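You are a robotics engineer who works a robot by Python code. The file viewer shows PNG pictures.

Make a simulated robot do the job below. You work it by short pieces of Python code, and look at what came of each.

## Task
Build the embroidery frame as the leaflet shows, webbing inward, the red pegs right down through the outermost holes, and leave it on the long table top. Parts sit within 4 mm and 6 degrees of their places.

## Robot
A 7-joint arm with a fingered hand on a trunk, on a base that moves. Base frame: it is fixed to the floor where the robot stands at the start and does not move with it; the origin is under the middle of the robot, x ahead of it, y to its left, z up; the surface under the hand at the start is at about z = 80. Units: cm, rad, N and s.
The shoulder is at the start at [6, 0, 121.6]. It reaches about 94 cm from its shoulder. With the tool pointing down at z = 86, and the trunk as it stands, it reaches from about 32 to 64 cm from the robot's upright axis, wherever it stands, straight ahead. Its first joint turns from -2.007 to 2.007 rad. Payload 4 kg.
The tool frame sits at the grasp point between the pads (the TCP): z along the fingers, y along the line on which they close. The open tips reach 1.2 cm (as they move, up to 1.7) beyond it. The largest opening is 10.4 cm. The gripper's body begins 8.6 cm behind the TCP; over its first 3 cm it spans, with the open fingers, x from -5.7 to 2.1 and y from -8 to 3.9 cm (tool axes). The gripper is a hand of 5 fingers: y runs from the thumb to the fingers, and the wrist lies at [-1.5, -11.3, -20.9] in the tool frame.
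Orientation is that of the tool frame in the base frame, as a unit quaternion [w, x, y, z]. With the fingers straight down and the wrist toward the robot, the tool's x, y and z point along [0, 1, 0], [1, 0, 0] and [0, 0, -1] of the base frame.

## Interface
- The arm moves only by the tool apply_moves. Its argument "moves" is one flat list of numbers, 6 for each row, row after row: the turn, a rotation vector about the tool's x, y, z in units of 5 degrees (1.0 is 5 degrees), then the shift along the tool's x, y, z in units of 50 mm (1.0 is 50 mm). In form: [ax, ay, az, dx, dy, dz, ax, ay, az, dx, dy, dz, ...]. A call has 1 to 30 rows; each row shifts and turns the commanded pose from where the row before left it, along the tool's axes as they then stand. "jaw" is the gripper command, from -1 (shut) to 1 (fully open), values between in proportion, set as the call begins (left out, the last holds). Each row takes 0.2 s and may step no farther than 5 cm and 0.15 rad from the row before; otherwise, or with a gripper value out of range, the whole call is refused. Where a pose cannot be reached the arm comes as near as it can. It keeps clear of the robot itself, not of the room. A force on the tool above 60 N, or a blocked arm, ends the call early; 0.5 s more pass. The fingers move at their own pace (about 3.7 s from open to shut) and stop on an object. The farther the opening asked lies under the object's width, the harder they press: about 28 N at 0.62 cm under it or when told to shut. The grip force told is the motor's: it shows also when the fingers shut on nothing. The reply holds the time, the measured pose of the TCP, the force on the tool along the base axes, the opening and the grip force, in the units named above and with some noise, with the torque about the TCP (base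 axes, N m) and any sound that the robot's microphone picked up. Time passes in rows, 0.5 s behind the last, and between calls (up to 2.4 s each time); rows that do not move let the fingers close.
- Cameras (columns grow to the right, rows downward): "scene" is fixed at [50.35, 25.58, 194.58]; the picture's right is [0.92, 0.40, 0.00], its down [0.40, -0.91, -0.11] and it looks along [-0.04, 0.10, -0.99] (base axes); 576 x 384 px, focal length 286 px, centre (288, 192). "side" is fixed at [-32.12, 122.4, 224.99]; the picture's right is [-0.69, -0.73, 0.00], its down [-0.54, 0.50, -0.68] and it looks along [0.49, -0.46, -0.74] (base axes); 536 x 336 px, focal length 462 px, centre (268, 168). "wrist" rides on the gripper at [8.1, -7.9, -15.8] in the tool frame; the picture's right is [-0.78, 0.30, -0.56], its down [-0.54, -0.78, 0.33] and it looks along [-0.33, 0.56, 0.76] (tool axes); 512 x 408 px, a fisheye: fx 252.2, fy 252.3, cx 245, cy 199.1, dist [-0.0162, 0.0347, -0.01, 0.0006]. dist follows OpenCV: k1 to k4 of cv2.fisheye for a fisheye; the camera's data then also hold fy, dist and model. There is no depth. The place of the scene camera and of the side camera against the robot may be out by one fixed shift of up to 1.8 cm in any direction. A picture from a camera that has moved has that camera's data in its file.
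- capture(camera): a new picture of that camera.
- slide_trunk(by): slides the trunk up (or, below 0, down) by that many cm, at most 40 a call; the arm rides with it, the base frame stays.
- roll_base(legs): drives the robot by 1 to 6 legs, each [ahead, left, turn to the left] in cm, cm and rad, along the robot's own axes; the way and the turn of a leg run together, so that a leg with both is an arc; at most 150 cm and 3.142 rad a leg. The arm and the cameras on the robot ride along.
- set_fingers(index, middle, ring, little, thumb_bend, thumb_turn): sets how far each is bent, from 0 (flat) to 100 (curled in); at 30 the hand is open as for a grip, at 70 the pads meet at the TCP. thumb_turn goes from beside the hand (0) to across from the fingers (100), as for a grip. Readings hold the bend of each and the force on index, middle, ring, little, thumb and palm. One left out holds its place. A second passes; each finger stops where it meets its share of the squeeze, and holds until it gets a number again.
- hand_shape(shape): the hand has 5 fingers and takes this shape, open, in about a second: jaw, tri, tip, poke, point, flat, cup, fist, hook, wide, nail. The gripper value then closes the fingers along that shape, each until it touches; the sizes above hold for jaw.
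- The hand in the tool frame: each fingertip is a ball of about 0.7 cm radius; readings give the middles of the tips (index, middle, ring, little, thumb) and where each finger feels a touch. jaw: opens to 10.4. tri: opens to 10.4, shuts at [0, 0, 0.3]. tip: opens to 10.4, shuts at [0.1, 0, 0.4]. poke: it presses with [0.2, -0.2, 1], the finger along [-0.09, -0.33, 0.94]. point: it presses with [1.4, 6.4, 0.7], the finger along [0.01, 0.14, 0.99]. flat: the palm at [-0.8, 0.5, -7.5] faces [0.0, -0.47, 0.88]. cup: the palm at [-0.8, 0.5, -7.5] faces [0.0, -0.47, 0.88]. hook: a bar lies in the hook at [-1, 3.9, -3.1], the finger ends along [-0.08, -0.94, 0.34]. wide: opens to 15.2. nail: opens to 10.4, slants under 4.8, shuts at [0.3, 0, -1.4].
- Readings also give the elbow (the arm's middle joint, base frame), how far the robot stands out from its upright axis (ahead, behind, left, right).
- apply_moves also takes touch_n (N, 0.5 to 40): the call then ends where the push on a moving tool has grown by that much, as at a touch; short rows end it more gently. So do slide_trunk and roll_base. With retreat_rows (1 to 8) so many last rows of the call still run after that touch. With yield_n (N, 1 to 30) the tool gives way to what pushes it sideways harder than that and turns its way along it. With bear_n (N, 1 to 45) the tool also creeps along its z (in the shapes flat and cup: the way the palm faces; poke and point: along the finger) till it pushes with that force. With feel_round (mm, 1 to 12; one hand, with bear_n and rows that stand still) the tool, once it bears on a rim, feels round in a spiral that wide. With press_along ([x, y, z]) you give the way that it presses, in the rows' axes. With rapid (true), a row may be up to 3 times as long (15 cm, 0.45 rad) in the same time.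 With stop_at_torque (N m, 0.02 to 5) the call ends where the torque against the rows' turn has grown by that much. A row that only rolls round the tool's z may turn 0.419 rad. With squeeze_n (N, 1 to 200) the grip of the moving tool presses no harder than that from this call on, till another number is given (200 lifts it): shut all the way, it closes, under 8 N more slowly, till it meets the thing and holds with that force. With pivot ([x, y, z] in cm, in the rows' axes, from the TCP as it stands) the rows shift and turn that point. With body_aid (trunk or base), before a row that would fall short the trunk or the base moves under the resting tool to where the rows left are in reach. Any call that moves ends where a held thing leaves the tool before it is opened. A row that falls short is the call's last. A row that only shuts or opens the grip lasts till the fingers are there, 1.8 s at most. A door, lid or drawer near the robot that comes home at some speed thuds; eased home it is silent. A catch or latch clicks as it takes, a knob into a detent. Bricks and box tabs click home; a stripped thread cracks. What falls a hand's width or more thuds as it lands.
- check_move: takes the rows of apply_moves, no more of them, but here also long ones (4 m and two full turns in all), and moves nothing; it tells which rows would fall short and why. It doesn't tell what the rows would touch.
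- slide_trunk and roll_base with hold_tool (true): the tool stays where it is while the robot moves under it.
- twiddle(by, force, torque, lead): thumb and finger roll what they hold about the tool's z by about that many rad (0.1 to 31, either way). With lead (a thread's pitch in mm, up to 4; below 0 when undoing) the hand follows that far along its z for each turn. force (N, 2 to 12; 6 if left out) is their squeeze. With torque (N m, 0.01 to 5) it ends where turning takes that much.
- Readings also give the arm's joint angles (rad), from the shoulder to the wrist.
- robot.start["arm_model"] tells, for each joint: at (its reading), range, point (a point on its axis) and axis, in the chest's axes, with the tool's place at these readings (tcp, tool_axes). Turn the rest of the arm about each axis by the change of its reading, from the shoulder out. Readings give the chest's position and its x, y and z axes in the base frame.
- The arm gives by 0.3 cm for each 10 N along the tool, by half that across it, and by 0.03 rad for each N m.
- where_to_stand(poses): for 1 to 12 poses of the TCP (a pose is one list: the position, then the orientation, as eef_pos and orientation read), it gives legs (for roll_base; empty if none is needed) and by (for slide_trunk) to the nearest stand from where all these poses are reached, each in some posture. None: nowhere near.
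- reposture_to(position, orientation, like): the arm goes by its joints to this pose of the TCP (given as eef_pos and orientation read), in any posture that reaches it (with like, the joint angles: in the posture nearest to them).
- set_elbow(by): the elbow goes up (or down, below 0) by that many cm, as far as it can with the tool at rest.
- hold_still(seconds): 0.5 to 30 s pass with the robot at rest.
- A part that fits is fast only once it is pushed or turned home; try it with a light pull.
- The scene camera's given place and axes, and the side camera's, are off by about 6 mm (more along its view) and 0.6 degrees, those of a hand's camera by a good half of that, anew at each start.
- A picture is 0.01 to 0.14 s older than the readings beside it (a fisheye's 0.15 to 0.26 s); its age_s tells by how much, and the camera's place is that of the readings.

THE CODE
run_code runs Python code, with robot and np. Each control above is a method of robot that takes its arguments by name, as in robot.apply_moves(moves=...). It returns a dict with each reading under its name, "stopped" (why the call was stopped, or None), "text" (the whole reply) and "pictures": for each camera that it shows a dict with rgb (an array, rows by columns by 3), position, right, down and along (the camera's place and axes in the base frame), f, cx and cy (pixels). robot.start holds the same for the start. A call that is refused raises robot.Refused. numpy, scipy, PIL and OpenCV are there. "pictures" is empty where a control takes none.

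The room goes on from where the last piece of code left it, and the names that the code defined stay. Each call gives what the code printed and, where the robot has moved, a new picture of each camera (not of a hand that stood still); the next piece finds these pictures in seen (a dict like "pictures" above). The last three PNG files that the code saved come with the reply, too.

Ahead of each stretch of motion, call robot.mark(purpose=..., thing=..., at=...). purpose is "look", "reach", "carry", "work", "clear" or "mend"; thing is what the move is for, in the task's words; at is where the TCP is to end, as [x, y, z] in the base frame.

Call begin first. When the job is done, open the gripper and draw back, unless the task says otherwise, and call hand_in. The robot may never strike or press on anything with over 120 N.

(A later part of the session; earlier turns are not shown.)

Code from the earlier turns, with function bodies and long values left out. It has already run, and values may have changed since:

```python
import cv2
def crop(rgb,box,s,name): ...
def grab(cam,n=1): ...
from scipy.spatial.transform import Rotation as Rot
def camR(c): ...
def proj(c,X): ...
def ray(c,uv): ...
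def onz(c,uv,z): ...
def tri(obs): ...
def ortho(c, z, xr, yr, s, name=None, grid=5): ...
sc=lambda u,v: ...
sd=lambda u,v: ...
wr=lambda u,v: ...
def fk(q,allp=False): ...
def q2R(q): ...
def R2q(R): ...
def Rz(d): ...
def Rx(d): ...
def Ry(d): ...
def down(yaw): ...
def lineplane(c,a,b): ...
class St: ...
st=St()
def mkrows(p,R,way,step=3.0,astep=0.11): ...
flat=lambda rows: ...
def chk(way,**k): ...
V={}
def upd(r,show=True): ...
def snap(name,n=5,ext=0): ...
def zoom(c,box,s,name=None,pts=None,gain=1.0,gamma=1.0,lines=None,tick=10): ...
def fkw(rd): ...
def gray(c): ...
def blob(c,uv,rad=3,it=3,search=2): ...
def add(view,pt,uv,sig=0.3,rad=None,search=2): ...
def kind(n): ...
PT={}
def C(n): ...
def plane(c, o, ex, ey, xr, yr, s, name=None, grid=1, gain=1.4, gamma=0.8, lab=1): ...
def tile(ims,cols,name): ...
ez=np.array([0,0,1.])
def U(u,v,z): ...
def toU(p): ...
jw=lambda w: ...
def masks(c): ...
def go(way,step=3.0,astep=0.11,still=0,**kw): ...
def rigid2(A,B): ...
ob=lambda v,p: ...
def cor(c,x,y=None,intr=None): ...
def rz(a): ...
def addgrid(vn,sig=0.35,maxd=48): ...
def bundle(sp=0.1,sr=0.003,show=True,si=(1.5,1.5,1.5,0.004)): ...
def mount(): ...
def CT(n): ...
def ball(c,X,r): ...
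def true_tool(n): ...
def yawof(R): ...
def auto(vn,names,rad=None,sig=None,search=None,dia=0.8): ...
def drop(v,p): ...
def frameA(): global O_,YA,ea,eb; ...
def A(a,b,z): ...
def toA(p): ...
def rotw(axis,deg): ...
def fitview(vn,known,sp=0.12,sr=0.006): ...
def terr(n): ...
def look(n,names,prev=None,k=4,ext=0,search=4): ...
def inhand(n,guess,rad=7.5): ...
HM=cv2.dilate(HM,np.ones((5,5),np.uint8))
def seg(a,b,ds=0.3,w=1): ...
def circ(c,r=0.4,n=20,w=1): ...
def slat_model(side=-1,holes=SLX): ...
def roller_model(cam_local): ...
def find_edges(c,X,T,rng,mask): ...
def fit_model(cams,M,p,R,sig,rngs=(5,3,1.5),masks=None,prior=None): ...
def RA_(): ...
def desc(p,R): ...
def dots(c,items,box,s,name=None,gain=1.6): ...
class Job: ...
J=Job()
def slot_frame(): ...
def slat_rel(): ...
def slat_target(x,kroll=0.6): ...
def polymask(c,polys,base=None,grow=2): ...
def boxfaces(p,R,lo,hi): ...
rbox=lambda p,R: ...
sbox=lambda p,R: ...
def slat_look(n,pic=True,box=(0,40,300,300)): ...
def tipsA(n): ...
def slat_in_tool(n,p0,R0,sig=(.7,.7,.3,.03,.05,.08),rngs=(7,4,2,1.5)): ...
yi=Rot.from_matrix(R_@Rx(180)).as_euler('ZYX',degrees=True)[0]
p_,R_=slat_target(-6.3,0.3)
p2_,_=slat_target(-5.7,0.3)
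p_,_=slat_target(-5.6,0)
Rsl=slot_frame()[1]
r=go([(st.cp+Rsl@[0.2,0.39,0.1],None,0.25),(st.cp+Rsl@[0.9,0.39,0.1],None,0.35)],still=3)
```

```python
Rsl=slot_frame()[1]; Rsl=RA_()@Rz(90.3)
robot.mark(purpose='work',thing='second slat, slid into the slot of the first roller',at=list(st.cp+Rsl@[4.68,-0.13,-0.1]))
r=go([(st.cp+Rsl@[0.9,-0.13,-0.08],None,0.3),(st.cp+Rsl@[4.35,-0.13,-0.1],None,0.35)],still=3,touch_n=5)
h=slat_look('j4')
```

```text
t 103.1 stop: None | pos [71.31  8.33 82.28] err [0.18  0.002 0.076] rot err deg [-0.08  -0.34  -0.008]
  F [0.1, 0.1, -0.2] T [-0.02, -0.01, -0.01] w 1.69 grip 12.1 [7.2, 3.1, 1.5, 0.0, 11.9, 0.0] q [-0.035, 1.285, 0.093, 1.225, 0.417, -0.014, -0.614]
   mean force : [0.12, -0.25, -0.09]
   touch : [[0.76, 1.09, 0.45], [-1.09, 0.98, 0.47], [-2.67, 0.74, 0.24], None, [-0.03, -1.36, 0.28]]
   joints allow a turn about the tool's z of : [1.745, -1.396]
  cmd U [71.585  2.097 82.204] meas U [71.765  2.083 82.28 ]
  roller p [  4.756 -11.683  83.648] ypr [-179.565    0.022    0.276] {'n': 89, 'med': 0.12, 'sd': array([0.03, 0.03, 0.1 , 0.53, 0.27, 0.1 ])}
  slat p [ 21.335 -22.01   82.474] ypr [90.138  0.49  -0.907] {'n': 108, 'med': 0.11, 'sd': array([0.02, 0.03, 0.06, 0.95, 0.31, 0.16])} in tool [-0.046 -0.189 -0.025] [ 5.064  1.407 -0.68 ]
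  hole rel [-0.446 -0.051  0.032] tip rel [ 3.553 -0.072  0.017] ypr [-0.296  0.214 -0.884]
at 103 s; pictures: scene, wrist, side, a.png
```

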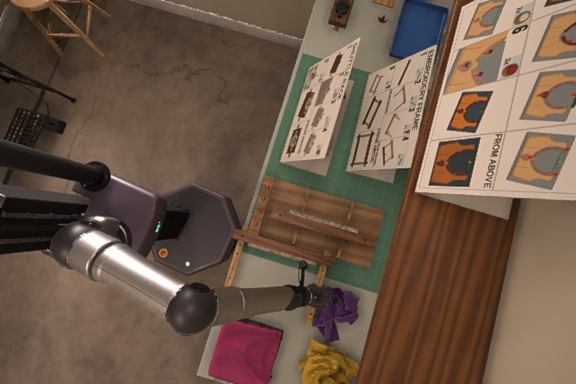

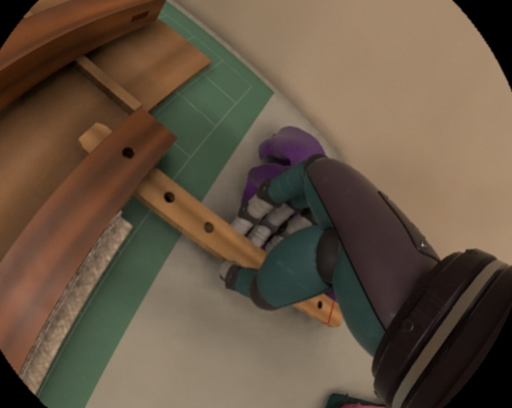

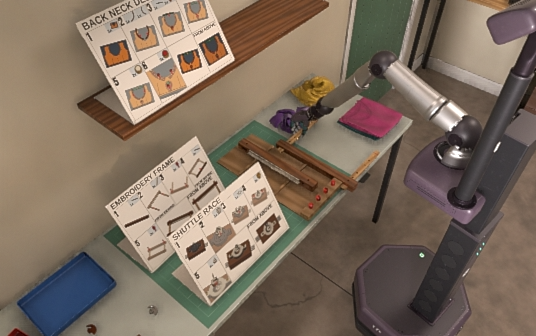

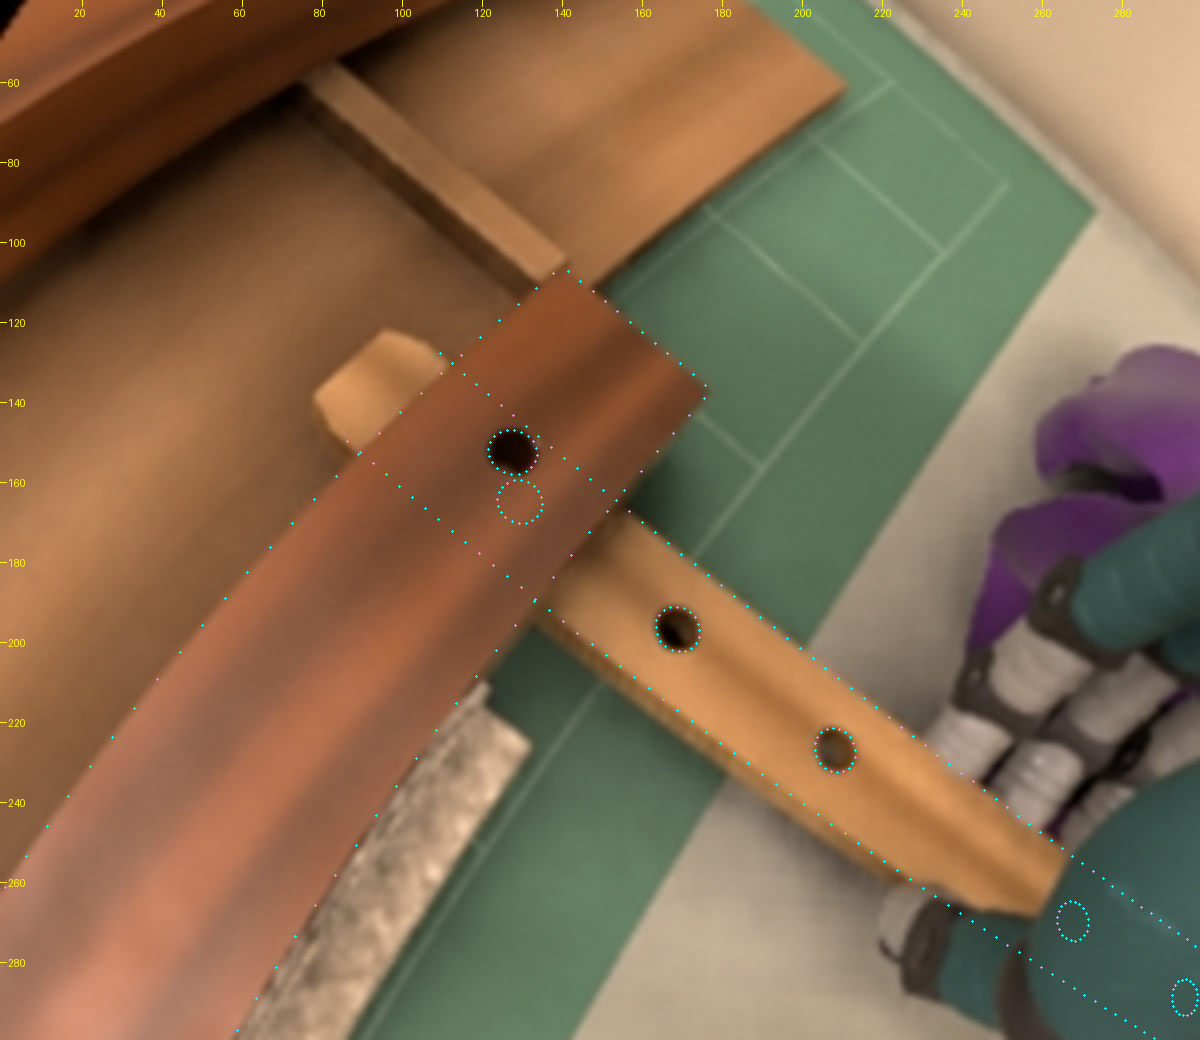

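```python
r=go([(st.cp+Rsl@[0.44,0,-0.1],None,0.15)],still=3)
h=slat_look('j5')
if abs(h[0])<0.07:
    robot.mark(purpose='clear',thing='second slat of the embroidery frame',at=list(st.cp+5*ez))
    r=go([],still=4,jaw=jw(3.5))
    h=slat_look('j6',box=(60,100,350,330))
```

```text
t 104.6 stop: None | pos [71.18  8.73 82.2 ] err [ 0.108 -0.034  0.096] rot err deg [-0.08  -0.34  -0.008]
  F [0.0, -0.1, -0.8] T [-0.03, 0.03, -0.02] w 1.71 grip 12.1 [7.2, 3.0, 1.3, 0.0, 11.7, 0.1] q [-0.051, 1.286, 0.084, 1.225, 0.424, -0.017, -0.606]
   mean force : [-0.64, -0.39, -0.23]
   touch : [[0.71, 1.11, 0.35], [-1.13, 0.92, 0.42], [-2.74, 0.87, 0.21], None, [-0.07, -1.36, 0.28]]
   joints allow a turn about the tool's z of : [1.745, -1.396]
  cmd U [71.566  2.537 82.104] meas U [71.67   2.493 82.2  ]
  roller p [  4.725 -11.751  83.647] ypr [-179.62     0.11     0.305] {'n': 92, 'med': 0.13, 'sd': array([0.03, 0.02, 0.08, 0.37, 0.23, 0.08])}
  slat p [ 21.296 -21.562  82.457] ypr [90.144  0.289 -1.005] {'n': 109, 'med': 0.1, 'sd': array([0.02, 0.03, 0.06, 0.94, 0.31, 0.16])} in tool [-0.04  -0.189 -0.038] [ 5.029  1.729 -0.756]
  hole rel [ 0.085 -0.045  0.028] tip rel [ 4.085 -0.061  0.029] ypr [-0.235 -0.015 -0.894]
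at 105 s; pictures: scene, wrist, side, a.png
```

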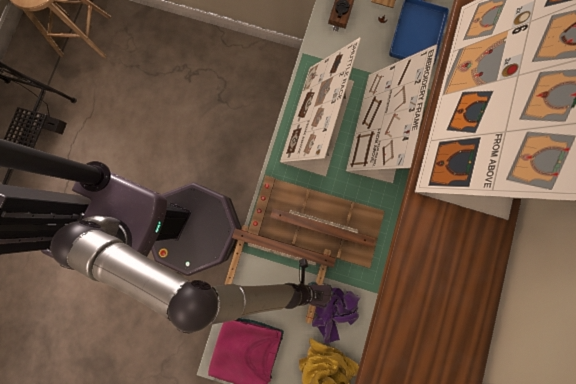

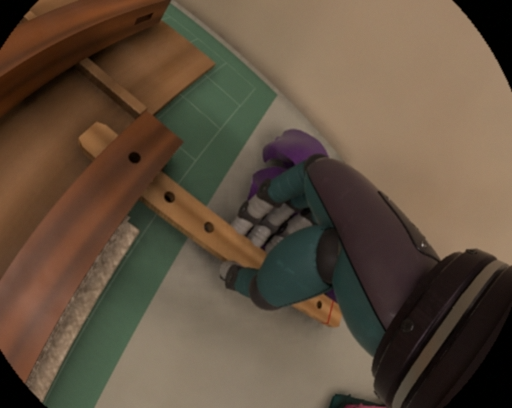

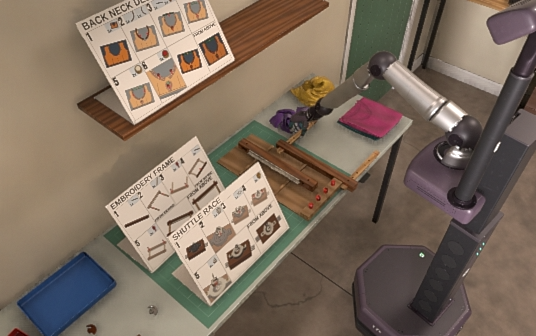

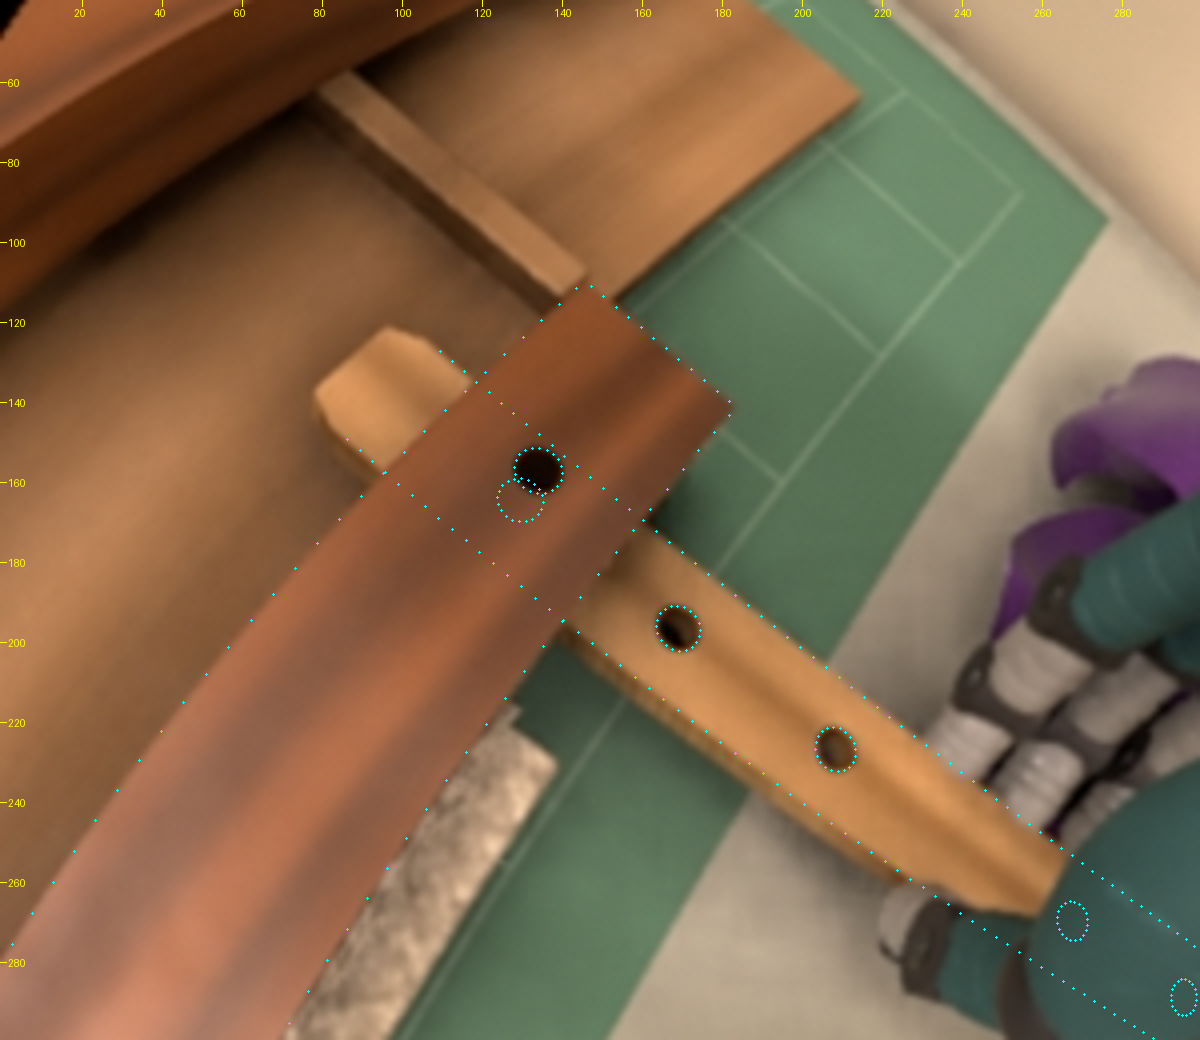

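```python
r=go([(st.cp+Rsl@[-0.17,0,0],None,0.17)],still=3)
h=slat_look('j6',False)
if abs(h[0])<0.1:
    robot.mark(purpose='clear',thing='second slat of the embroidery frame',at=list(st.cp+5*ez))
    r=go([],still=4,jaw=jw(3.5))
    h=slat_look('j7',box=(60,100,350,330))
```

```text
t 105.5 stop: None | pos [71.1   8.52 82.25] err [ 0.005 -0.076  0.146] rot err deg [-0.08  -0.34  -0.008]
  F [-0.2, 0.1, -0.3] T [0.03, 0.0, 0.04] w 1.71 grip 11.6 [7.1, 3.1, 1.3, 0.0, 11.8, 0.0] q [-0.045, 1.286, 0.087, 1.225, 0.421, -0.016, -0.609]
   mean force : [0.18, 0.03, -0.44]
   touch : [[0.71, 1.13, 0.43], [-1.17, 0.97, 0.42], [-2.66, 0.75, 0.28], None, [0.02, -1.28, 0.35]]
   joints allow a turn about the tool's z of : [1.745, -1.396]
  cmd U [71.573  2.367 82.104] meas U [71.572  2.291 82.25 ]
  roller p [  4.681 -11.736  83.671] ypr [-179.69     0.074    0.235] {'n': 93, 'med': 0.14, 'sd': array([0.03, 0.03, 0.09, 0.38, 0.23, 0.09])}
  slat p [ 21.224 -21.723  82.452] ypr [90.008  0.167 -0.772] {'n': 106, 'med': 0.11, 'sd': array([0.02, 0.03, 0.06, 0.93, 0.3 , 0.16])} in tool [-0.037 -0.192 -0.053] [ 5.131  1.83  -0.567]
  hole rel [-0.071 -0.039  0.03 ] tip rel [ 3.929 -0.06   0.035] ypr [-0.302 -0.068 -0.697]
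t 107.1 stop: None | pos [71.11  8.5  82.25] err [ 0.015 -0.096  0.146] rot err deg [-0.08  -0.34  -0.008]
  F [0.2, 0.6, -0.1] T [-0.04, -0.01, -0.02] w 3.42 grip 0.1 [0.0, 0.1, 0.1, 0.0, 0.1, 0.0] q [-0.045, 1.286, 0.087, 1.225, 0.421, -0.016, -0.607]
   mean force : [-0.08, -0.09, -0.17]
   joints allow a turn about the tool's z of : [1.745, -1.396]
  cmd U [71.573  2.367 82.104] meas U [71.58  2.27 82.25]
  roller p [  4.671 -11.69   83.652] ypr [-179.707    0.074    0.217] {'n': 90, 'med': 0.12, 'sd': array([0.03, 0.03, 0.09, 0.37, 0.23, 0.08])}
  slat p [ 21.207 -21.766  82.2  ] ypr [90.55  -1.321 -1.237] {'n': 112, 'med': 0.12, 'sd': array([0.02, 0.03, 0.07, 0.98, 0.32, 0.16])} in tool [-0.061 -0.22   0.201] [ 4.568  3.329 -1.047]
  hole rel [-0.158  0.062  0.057] tip rel [3.84  0.08  0.165] ypr [ 0.256 -1.538 -1.164]
at 107 s; pictures: scene, wrist, side, a.png
```

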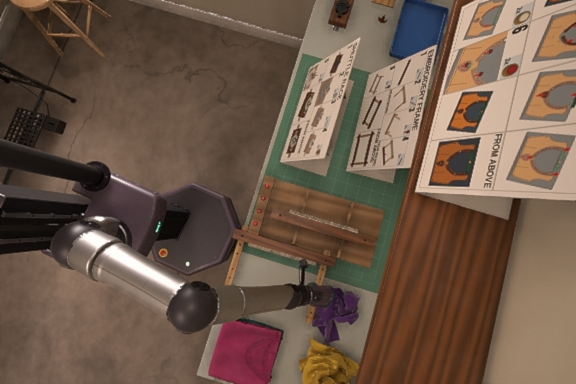

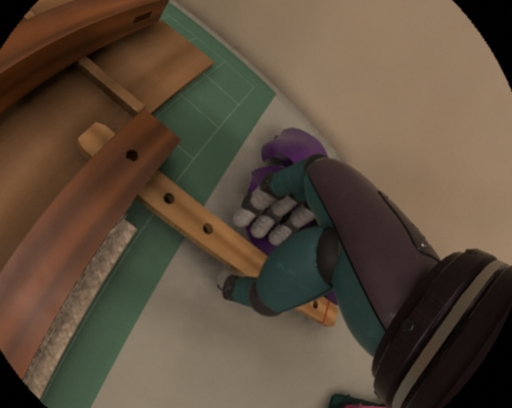

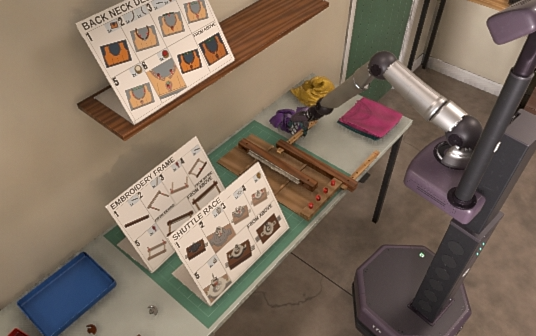

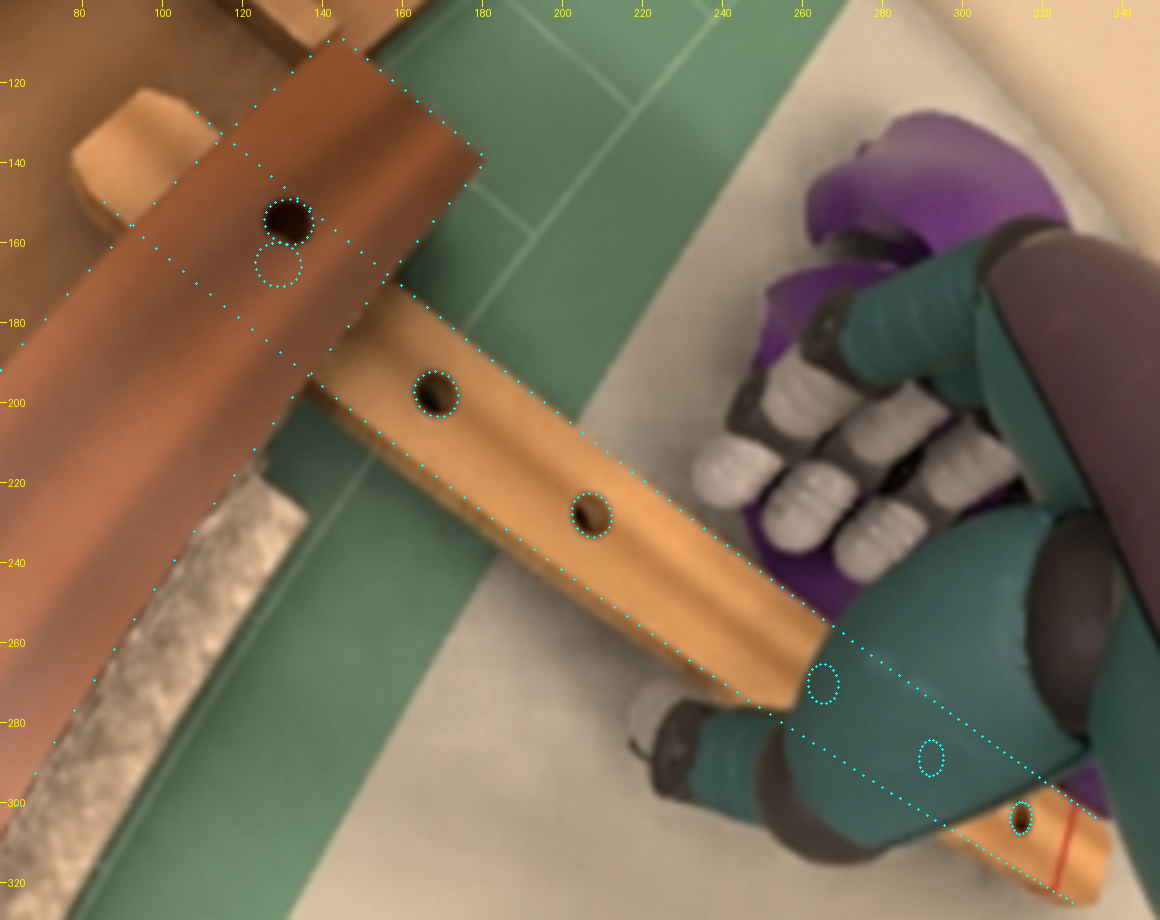

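```python
def redmask(c):
    a=c['f32']; return (a[...,0]>2.6*a[...,1])&(a[...,0]>2.6*a[...,2])&(a[...,0]>45)
for n,a in zip(['P1','P2','P3','P4'],[(9.7),(4.6),(-0.6),(-5.8)]):
    c=C('g4_s'); uv=proj(c,A(-8.55,a,81.1)); f=c['f32']; Y,X=np.mgrid[:f.shape[0],:f.shape[1]]
    def cen(f,uv):
        Y,X=np.mgrid[:f.shape[0],:f.shape[1]]; w=np.clip(f[...,0]/(f[...,1]+5)-1.65,0,0.5)*(np.hypot(X-uv[0],Y-uv[1])<4.5); return ((w*X).sum()/w.sum(),(w*Y).sum()/w.sum())
    u1=cen(f,uv); u2=cen(V['w6_d']['f32'],{'P1':(310,205),'P2':(317.7,197.2),'P3':(325,189.8),'P4':(332.3,182.4)}[n])
    X,res=tri([(c,u1),(C('w6_d'),u2)]); PT[n]=X; print(n,toA(X),res)
ims=[]
for n in ('i9','i2','g4','p1'):
    c=C(n); d=PT['P4']-c['position']; d[2]=0; d/=np.linalg.norm(d)
    ims.append(plane(c,PT['P4']*[1,1,0],np.cross(d,ez),ez,(-2,2),(81,87),80,None,0.5,gain=1.6))
tile(ims,4,'a.png')
tile([plane(C('i9'),A(-10.3,0,0),-eb,ez,(0,12),(79,86),70,None,0.5,gain=2)],1,'b.png')
```

```text
P1 [-8.106  9.21  84.277] [array([ 0., -0.]), array([0., 0.])]
P2 [-8.125  4.366 84.469] [array([ 0.1, -0. ]), array([0.1, 0. ])]
P3 [-8.116 -0.753 84.411] [array([-0.,  0.]), array([-0., -0.])]
P4 [-8.216 -5.668 84.519] [array([-0.,  0.]), array([-0., -0.])]
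at 107 s; pictures: a.png, b.png
```

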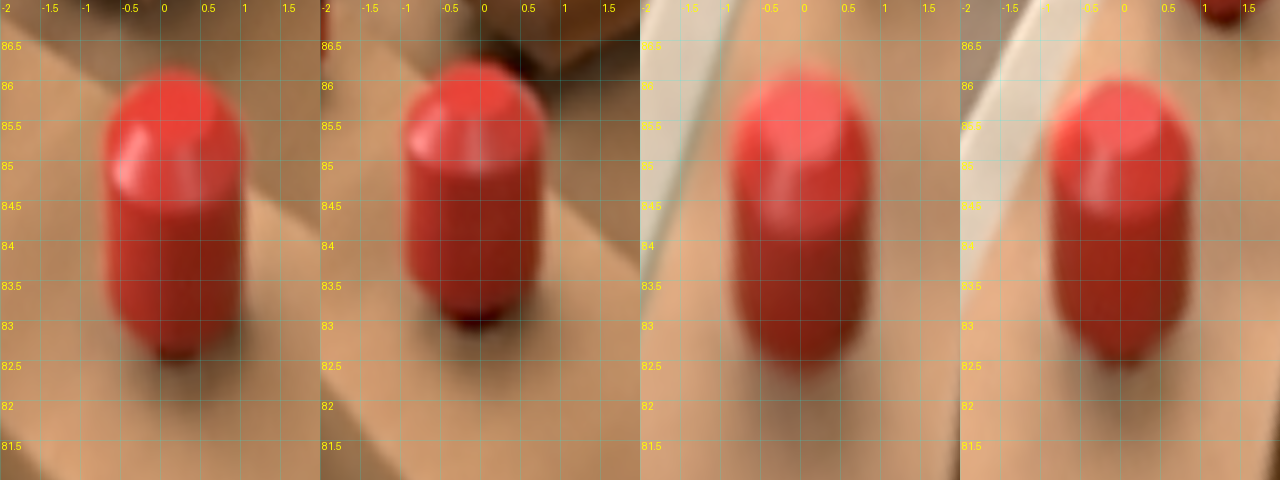

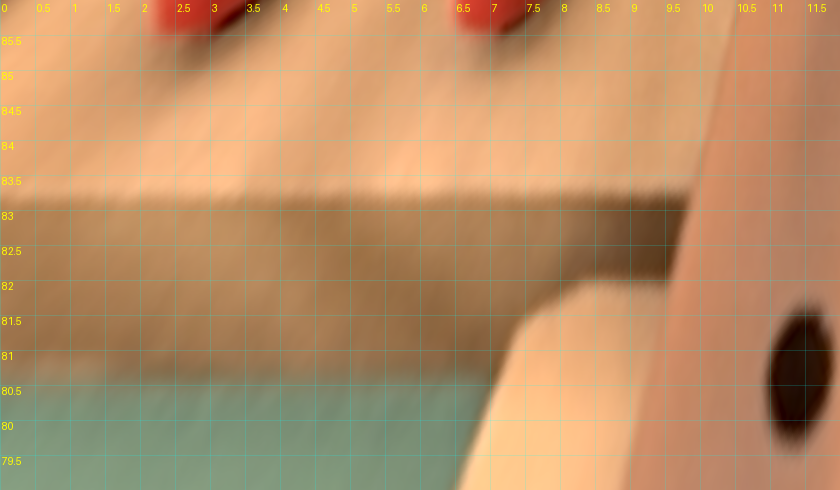

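```python
RP=down(YA)
robot.mark(purpose='reach',thing='first red peg',at=list(A(-8.1,-5.4,84.75)))
r=go([(st.cp+2.5*ez,None,1.3),(A(17,-18,88),RP),(A(-6,-6.5,89),None,3.5),(A(-8.1,-5.4,87.2),None,1.5)],still=3)
snap('k0',5,4)
def peg_model(cl,shaft=0,sr=0.35):
    # origin: top centre, z up; cl: camera in peg axes
    d=np.array([cl[0],cl[1],0.]); D=np.linalg.norm(d); d/=D; s=np.cross(ez,d); L=[]
    for sg in(1,-1):
        q=0.85*(sg*s*np.sqrt(1-(0.85/D)**2)+d*0.85/D); L.append(seg(q-0.45*ez,q-1.7*ez,0.08))
        if shaft: q=sr*sg*s; L.append(seg(q-3.3*ez,q-shaft*ez,0.08))
    c1=circ((0,0,0),0.525,24,0.5); c2=circ((0,0,-0.4),0.85,36); c3=circ((0,0,-1.8),0.85,36,0.5)
    return np.vstack(L+[c1,c2,c3[c3[:,:3]@d>0.2]])
def peg_fit(n,p0,sig=(.4,.4,.15,.003,.003,.001),mask=None):
    c=C(n); M=peg_model(c['position']-p0); p,R,inf=fit_model([c],M,p0,np.eye(3),sig,rngs=(6,4,2,1.5),masks=[mask] if mask is not None else None)
    uv=proj(c,p).astype(int); im=dots(c,[(M,p,R)],(uv[0]-40,uv[1]-30,uv[0]+40,uv[1]+50),7); print('peg',toA(p),inf); return p,im
p4,im1=peg_fit('k0',A(-8.2,-5.67,85.5)); p3,im2=peg_fit('k0',A(-8.15,-0.7,85.5)); tile([im1,im2],2,'a.png'); terr('k0')
```

```text
t 110.8 stop: None | pos [39.91 20.85 87.19] err [-0.047 -0.046 -0.01 ] rot err deg [-0.141 -0.334 -0.063]
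  F [0.0, 0.1, -0.2] T [0.01, -0.01, 0.01] w 3.42 grip 0.1 [0.0, 0.0, 0.0, 0.0, 0.0, 0.0] q [-0.37, 0.942, 0.3, 2.199, 0.681, -0.761, -0.339]
   mean force : [-0.01, 0.01, -0.05]
   joints allow a turn about the tool's z of : [5.585, -4.363]
  cmd U [41.626 17.334 87.2  ] meas U [41.575 17.292 87.19 ]
peg [-8.583 -5.424 86.147] {'n': 56, 'med': 0.14, 'sd': array([0.16, 0.12, 0.32, 0.18, 0.17, 0.06])}
peg [-8.485 -0.631 85.926] {'n': 99, 'med': 0.19, 'sd': array([0.06, 0.02, 0.13, 0.17, 0.17, 0.06])}
k0 true [-8.083 -5.455 87.13 ] true-cmd [ 0.017 -0.055 -0.07 ] rot [-0.106 -0.25   0.038]
at 111 s; pictures: scene, wrist, side, a.png
```

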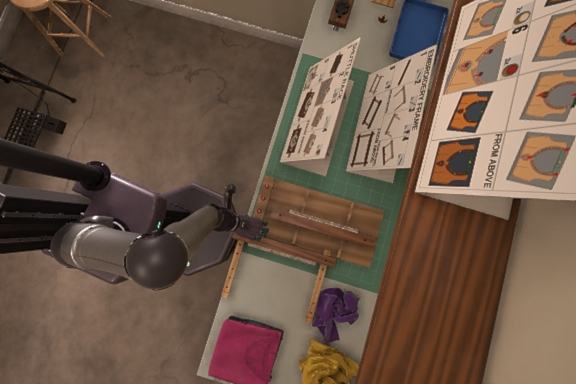

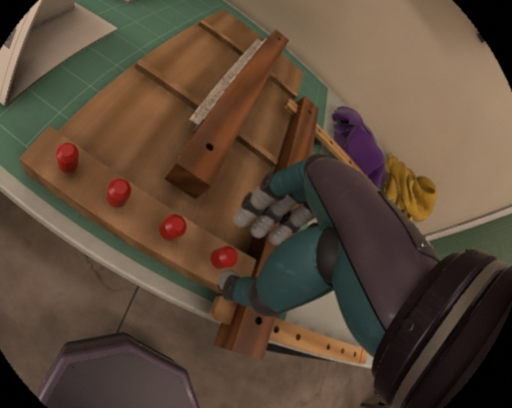

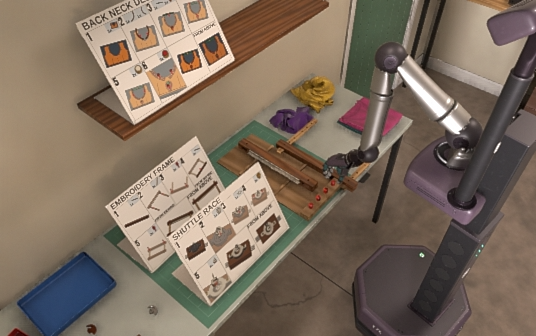

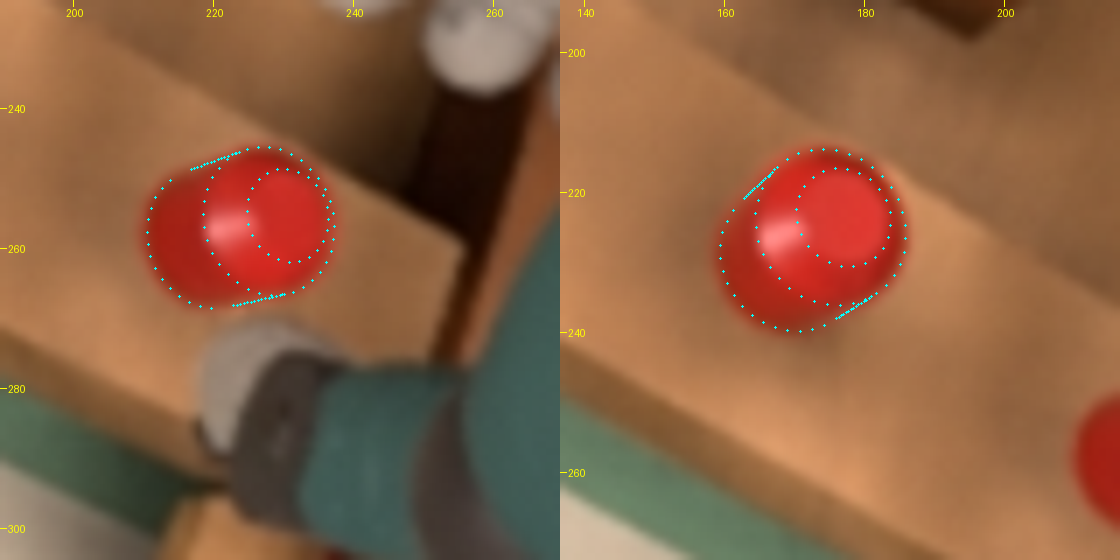

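```python
PR=0.88
def peg_model(cl,shaft=0,sr=0.35):
    d=np.array([cl[0],cl[1],0.]); D=np.linalg.norm(d); d/=D; s=np.cross(ez,d); L=[]
    for sg in(1,-1):
        q=PR*(sg*s*np.sqrt(1-(PR/D)**2)+d*PR/D); L.append(seg(q-0.45*ez,q-1.7*ez,0.08))
        if shaft: q=sr*sg*s; L.append(seg(q-3.3*ez,q-shaft*ez,0.08))
    c1=circ((0,0,0),0.53,24,0.5); c2=circ((0,0,-0.4),PR,36); c3=circ((0,0,-1.8),PR,36,0.5)
    return np.vstack(L+[c1,c2,c3[c3[:,:3]@d>0.2]])
NOM=np.zeros_like(HM); ims=[]; PG={}
for n,b in (('P4',-5.67),('P3',-0.7),('P2',4.3),('P1',9.3)):
    PG[n],im=peg_fit('k0',A(-8.25,b,85.5),sig=(.4,.4,.005,.003,.003,.001),mask=NOM); ims.append(im)
tile(ims,2,'a.png')
c=C('k0'); print('RAn',toA(onz(c,blob(V['k0'],(210,147),5),85.3)),'near hole',toA(onz(c,blob(V['k0'],(259,320),6),83.5)))
M=peg_model(C('i9')['position']-PG['P4']); p,R,inf=fit_model([C('i9')],M,PG['P4'],np.eye(3),(.4,.4,.005,.003,.003,.001)); print(toA(p), toA(tri([(C('i9'),proj(C('i9'),p)),(c,proj(c,PG['P4']))])[0]))
```

```text
peg [-8.306 -5.718 85.5  ] {'n': 97, 'med': 0.17, 'sd': array([0.01, 0.01, 0.01, 0.2 , 0.18, 0.06])}
peg [-8.314 -0.706 85.5  ] {'n': 100, 'med': 0.17, 'sd': array([0.01, 0.01, 0.01, 0.17, 0.18, 0.06])}
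peg [-8.33   4.335 85.5  ] {'n': 94, 'med': 0.19, 'sd': array([0.01, 0.01, 0.  , 0.17, 0.25, 0.06])}
peg [-8.333  9.38  85.5  ] {'n': 100, 'med': 0.25, 'sd': array([0.01, 0.01, 0.01, 0.18, 0.19, 0.06])}
RAn [-0.167  0.007 85.3  ] near hole [-11.957 -11.587  83.5  ]
[-7.97  -5.716 85.5  ] [-8.202 -5.759 85.575]
at 111 s; pictures: a.png
```

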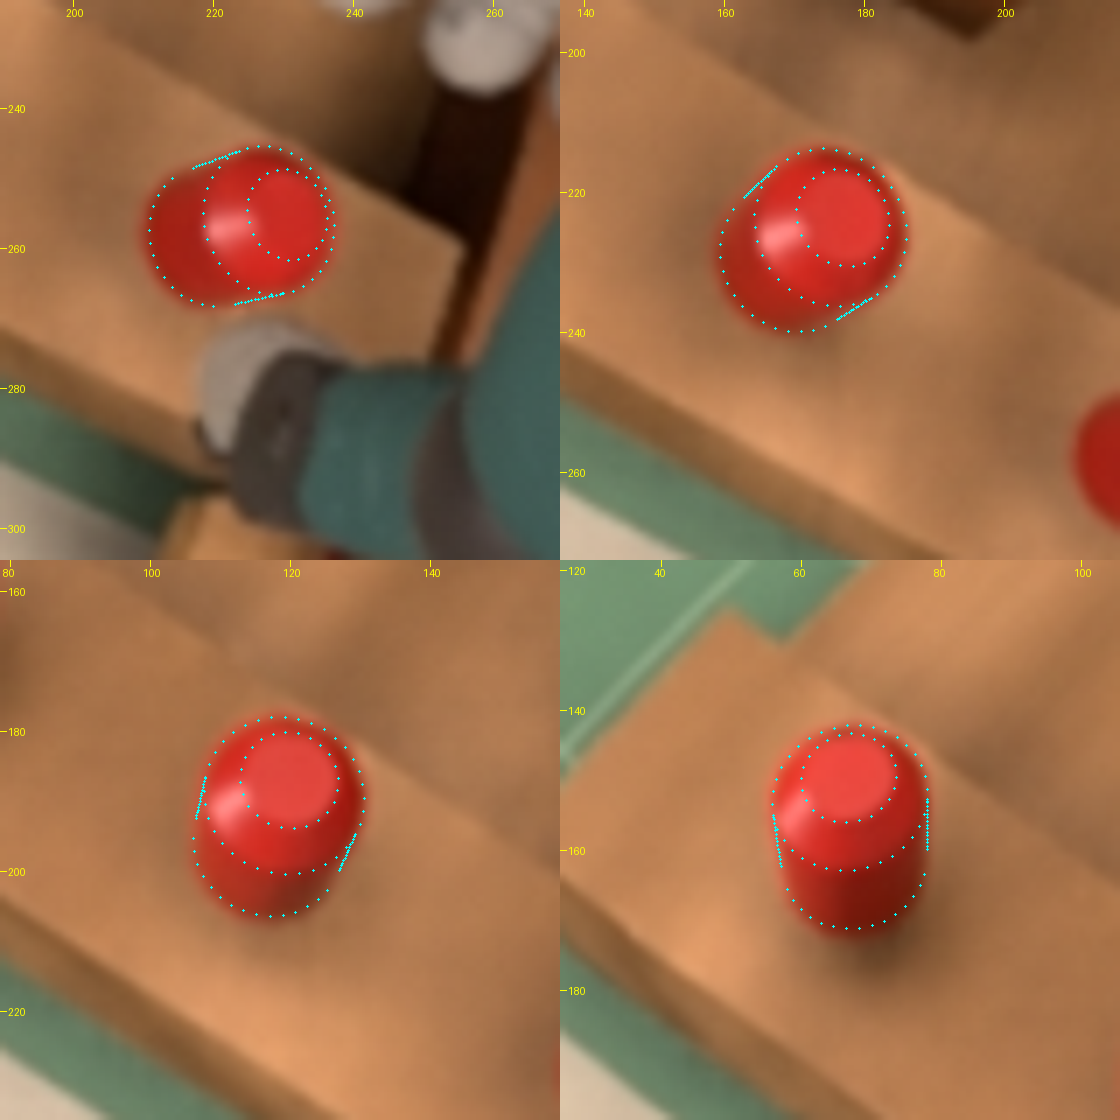

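```python
PR=0.9
tg=st.cp+A(-8.22,-5.42,84.8)-true_tool('k0')[0]
r=go([(tg+1.2*ez,None,0.7),(tg,None,0.6)])
r=go([],still=6,jaw=-1,squeeze_n=9)
snap('k1',4); print(r['fingertips'])
if r['finger_force']>6 and r['width']>0.6:
    robot.mark(purpose='carry',thing='first red peg',at=list(A(-11.8,-11.3,85.4)))
    r=go([(st.cp+1.5*ez,None,0.4),(st.cp+4.6*ez,None,0.8)],still=2)
    snap('k2',5,4)
tile([zoom(V[n],(170,190,310,330),5,gain=1.5) for n in('k1','k2') if n in V],2,'a.png')
```

```text
t 112.3 stop: None | pos [39.98 20.78 84.73] err [ 0.163 -0.134 -0.14 ] rot err deg [-0.152 -0.172  0.023]
  F [0.0, 0.1, -0.2] T [-0.01, 0.03, 0.0] w 3.42 grip 0.1 [0.0, 0.0, 0.0, 0.0, 0.0, 0.1] q [-0.372, 1.028, 0.293, 2.166, 0.634, -0.805, -0.307]
   joints allow a turn about the tool's z of : [5.585, -4.363]
  cmd U [41.488 17.364 84.87 ] meas U [41.639 17.216 84.73 ]
t 114.6 stop: None | pos [39.99 20.78 84.74] err [ 0.173 -0.134 -0.13 ] rot err deg [-0.141 -0.334 -0.063]
  F [-0.2, 0.3, -1.2] T [0.0, -0.03, -0.01] w 1.05 grip 5.8 [3.7, 3.5, 0.0, 0.1, 5.2, 0.1] q [-0.37, 1.026, 0.293, 2.166, 0.634, -0.805, -0.307]
   mean force : [-0.03, 0.02, -0.13]
   touch : [[0.15, 0.52, 0.41], [-0.73, 0.69, 0.39], None, None, [-0.09, -0.86, 0.31]]
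   joints allow a turn about the tool's z of : [5.585, -4.363]
  cmd U [41.488 17.364 84.87 ] meas U [41.649 17.216 84.74 ]
[[0.59, 0.92, 0.44], [-1.18, 1.06, 0.34], [-2.76, 0.42, 0.0], [-4.32, 0.63, -1.19], [-0.05, -1.41, 0.18]]
at 115 s; pictures: scene, wrist, side, a.png
```

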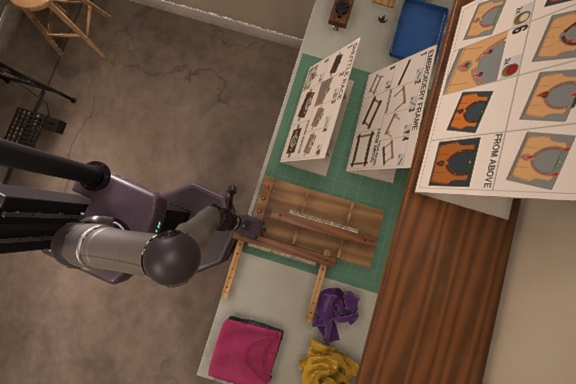

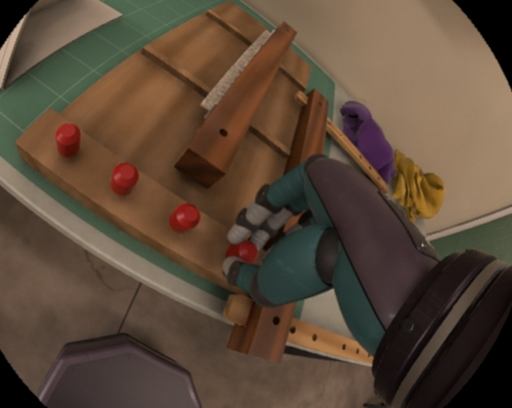

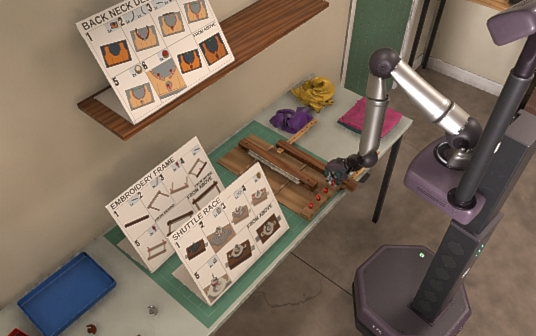

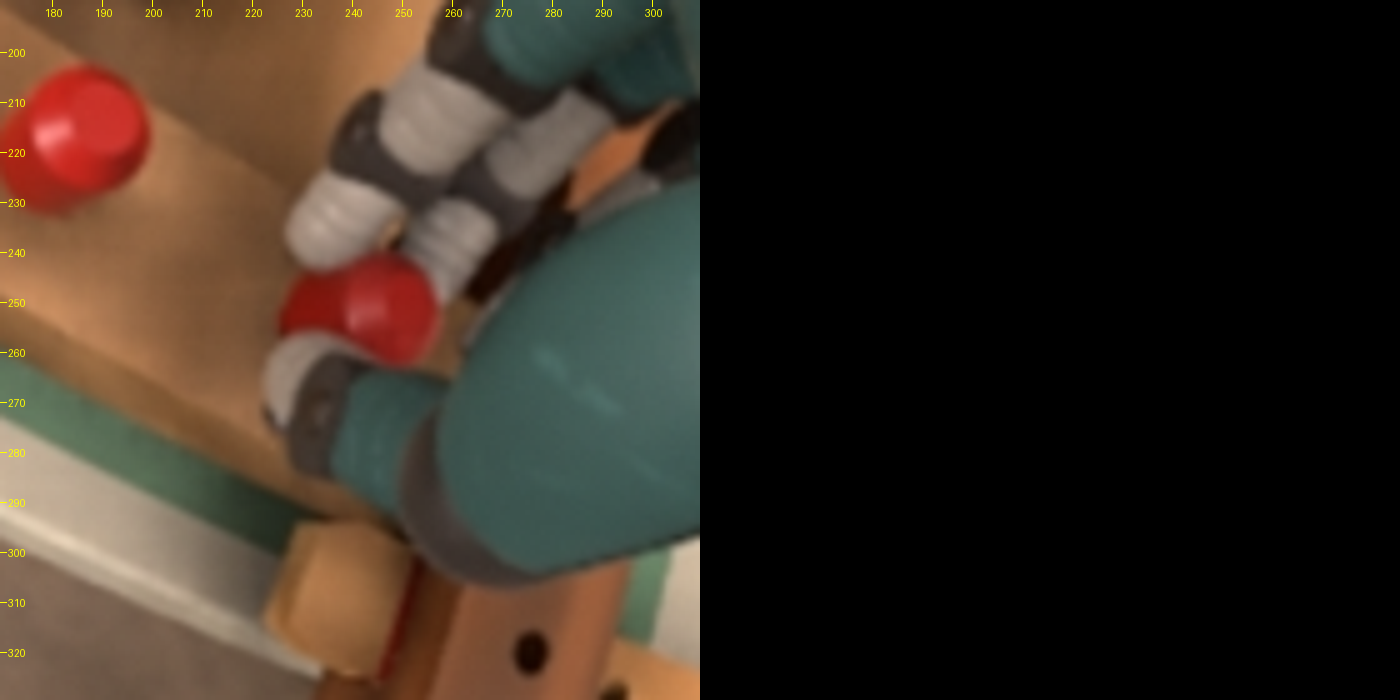

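```python
robot.mark(purpose='carry',thing='first red peg',at=list(A(-11.8,-11.3,85.4)))
r=go([(st.cp+1.5*ez,None,0.4),(st.cp+4.6*ez,None,0.8)],still=3,squeeze_n=14)
snap('k2',5,4); print(r['fingertips'])
tile([zoom(V['k2'],(180,210,280,310),7,gain=1.5),zoom(V['k2_d'],(310,145,360,195),14,gain=1.5)],2,'a.png')
```

```text
t 116.9 stop: None | pos [39.92 20.83 89.2 ] err [ 0.103 -0.084 -0.27 ] rot err deg [-0.152 -0.172 -0.063]
  F [0.4, 0.7, 0.4] T [-0.02, 0.0, 0.0] w 0.84 grip 10.1 [4.9, 5.5, 0.0, 0.1, 7.6, 0.1] q [-0.38, 0.86, 0.298, 2.229, 0.73, -0.716, -0.367]
   mean force : [0.05, -0.21, -0.28]
   touch : [[0.36, 0.43, 0.36], [-0.8, 0.68, 0.4], None, None, [-0.1, -0.95, 0.33]]
   joints allow a turn about the tool's z of : [5.585, -4.363]
  cmd U [41.488 17.364 89.47 ] meas U [41.584 17.271 89.2  ]
[[0.71, 0.79, 0.35], [-1.18, 1.06, 0.34], [-2.76, 0.42, 0.0], [-4.32, 0.63, -1.19], [-0.02, -1.37, 0.36]]
at 117 s; pictures: scene, wrist, side, a.png
```

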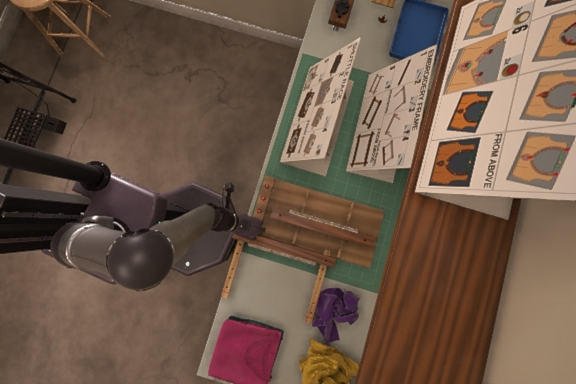

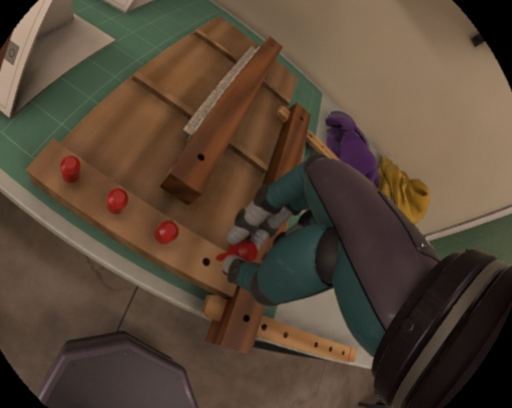

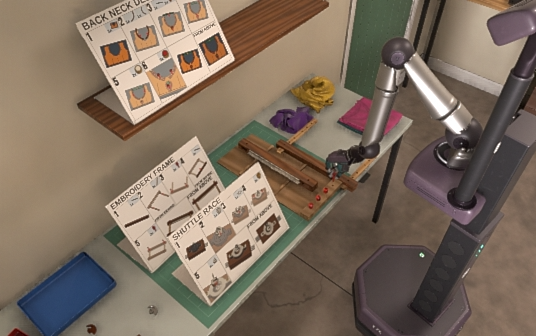

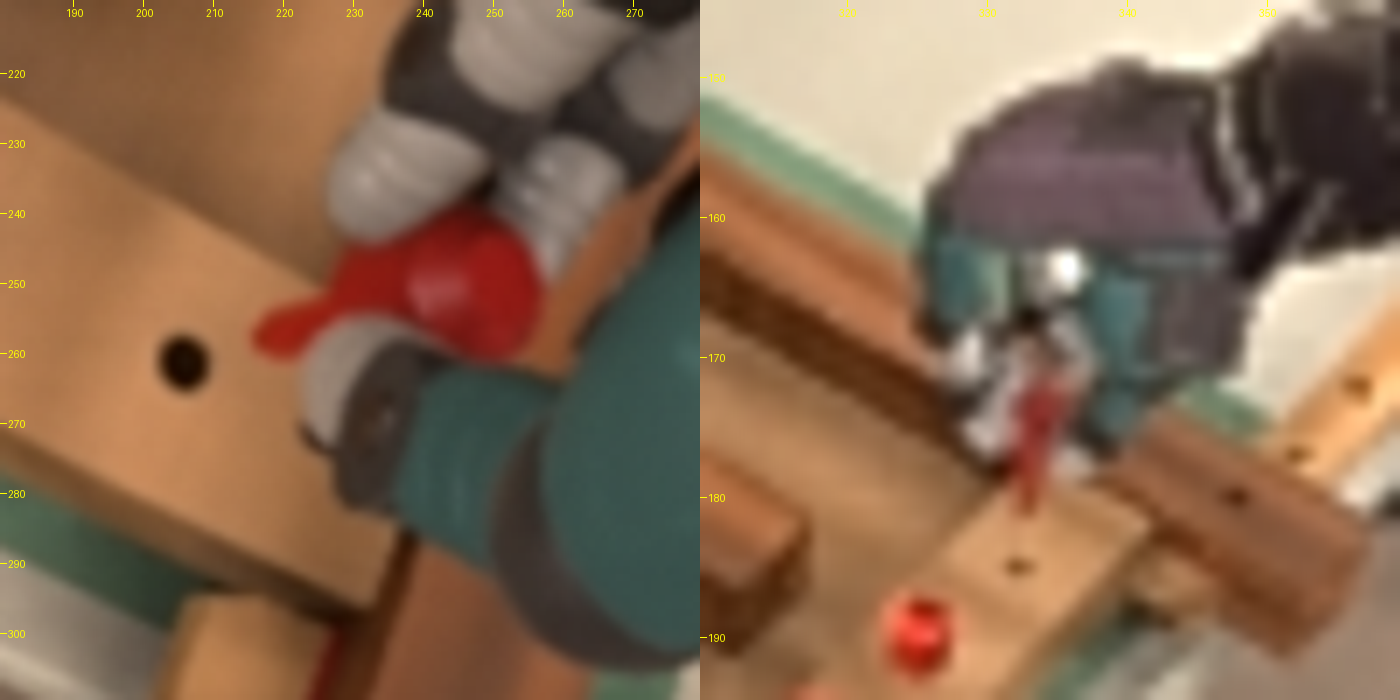

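```python
ct=CT('k2')
for z in (-0.85,-0.45,1,3,3.5,4,4.5,5): print(z,proj(ct,np.array([-0.25,-0.05,z])), onz(ct,(216.3,258.3),z))
print(onz(ct,(250.2,249.3),-0.85), onz(ct,(247.3,250.2),-0.45))
c=C('k2'); tp,tR=true_tool('k2')
hb=blob(V['k2'],(206,261),6); print('block hole',toA(onz(c,hb,82.9)),tR.T@(onz(c,hb,82.9)-tp),toA(tri([(c,hb),(C('k2_d'),(332.2,185))])[0]))
X,res=tri([(c,(216.3,258.3)),(C('k2_d'),(332.7,181.4))]); print('tip',toA(X),tR.T@(X-tp),res)
hn=onz(c,blob(V['k2'],(247,318),5),83.5); print(toA(hn))
```

```text
-0.85 [248.668 247.783] [ 1.806 -1.965 -0.85 ]
-0.45 [245.606 248.742] [ 1.643 -1.819 -0.45 ]
1 [235.337 251.918] [ 1.052 -1.29   1.   ]
3 [223.045 255.636] [ 0.236 -0.561  3.   ]
3.5 [220.266 256.464] [ 0.032 -0.379  3.5  ]
4 [217.594 257.256] [-0.172 -0.196  4.   ]
4.5 [215.023 258.014] [-0.376 -0.014  4.5  ]
5 [212.547 258.741] [-0.579  0.168  5.   ]
[-0.411 -0.093 -0.85 ] [-0.424 -0.083 -0.45 ]
block hole [-8.043 -5.816 82.9  ] [-0.325 -0.077  6.573] [-8.115 -5.825 82.893]
tip [-8.113 -5.794 85.136] [-0.308 -0.139  4.337] [array([-0.3,  0.6]), array([-0.1, -0.1])]
[-11.682 -11.774  83.5  ]
at 117 s; pictures: none, as the robot has not moved
```

```python
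PL=4.35
def peg_tip(n):
    f=V[n]['f32']; S=6; box=(205,245,228,270); sub=cv2.resize(f[box[1]:box[3],box[0]:box[2]],None,fx=S,fy=S,interpolation=cv2.INTER_CUBIC)
    red=sub[...,0]-2.3*sub[...,1]; m=red>0.3*np.percentile(red,99); k,lab=cv2.connectedComponents(m.astype(np.uint8)); m=lab==1+np.argmax([(lab==i).sum() for i in range(1,k)])
    yy,xx=np.nonzero(m); u=box[0]+(xx+.5)/S-.5; v=box[1]+(yy+.5)/S-.5
    d=np.array([-0.96,0.283]); s=u*d[0]+v*d[1]; t=-u*d[1]+v*d[0]; sm=s.max(); tm=t[s>sm-4].mean()
    return (sm-0.8)*d+tm*np.array([-d[1],d[0]])
def peg_look(n,h0):
    snap(n,5); c=C(n); ct=CT(n); tp,tR=true_tool(n); uv=peg_tip(n); tip=onz(ct,uv,PL)
    hb=blob(V[n],proj(c,h0),5.5,search=4); h=onz(c,hb,83.5); T=tp+tR@tip
    print('  tip px',uv,'in tool',tip,'hole',toA(h),'tip-hole',RA_().T@(T-h))
    zoom(V[n],(185,225,265,295),9,'a.png',pts=[uv,hb],gain=1.6); return h,T
print(peg_tip('k2'))
tg=st.cp+hn+1.3*ez-(tp+tR@[-0.32,-0.07,PL])
r=go([(tg,None,1.5)],still=4)
h,T=peg_look('k3',hn)
```

```text
[217.556 258.48 ]
t 118.8 stop: None | pos [37.02 14.58 89.02] err [ 0.064  0.043 -0.127] rot err deg [-0.152 -0.172 -0.063]
  F [0.2, -1.5, -0.2] T [-0.02, 0.01, 0.0] w 0.84 grip 9.6 [4.8, 5.4, 0.0, 0.0, 7.4, 0.0] q [-0.223, 0.878, 0.293, 2.391, 0.485, -0.834, -0.251]
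   mean force : [0.11, -0.41, -0.18]
   touch : [[0.31, 0.43, 0.37], [-0.83, 0.74, 0.38], None, None, [-0.04, -0.92, 0.26]]
   joints allow a turn about the tool's z of : [5.585, -1.222]
  cmd U [38.082 11.261 89.147] meas U [38.15  11.298 89.02 ]
  tip px [217.255 258.758] in tool [-0.417 -0.063  4.35 ] hole [-11.664 -11.757  83.5  ] tip-hole [ 0.025 -0.087  1.258]
at 119 s; pictures: scene, wrist, side, a.png
```

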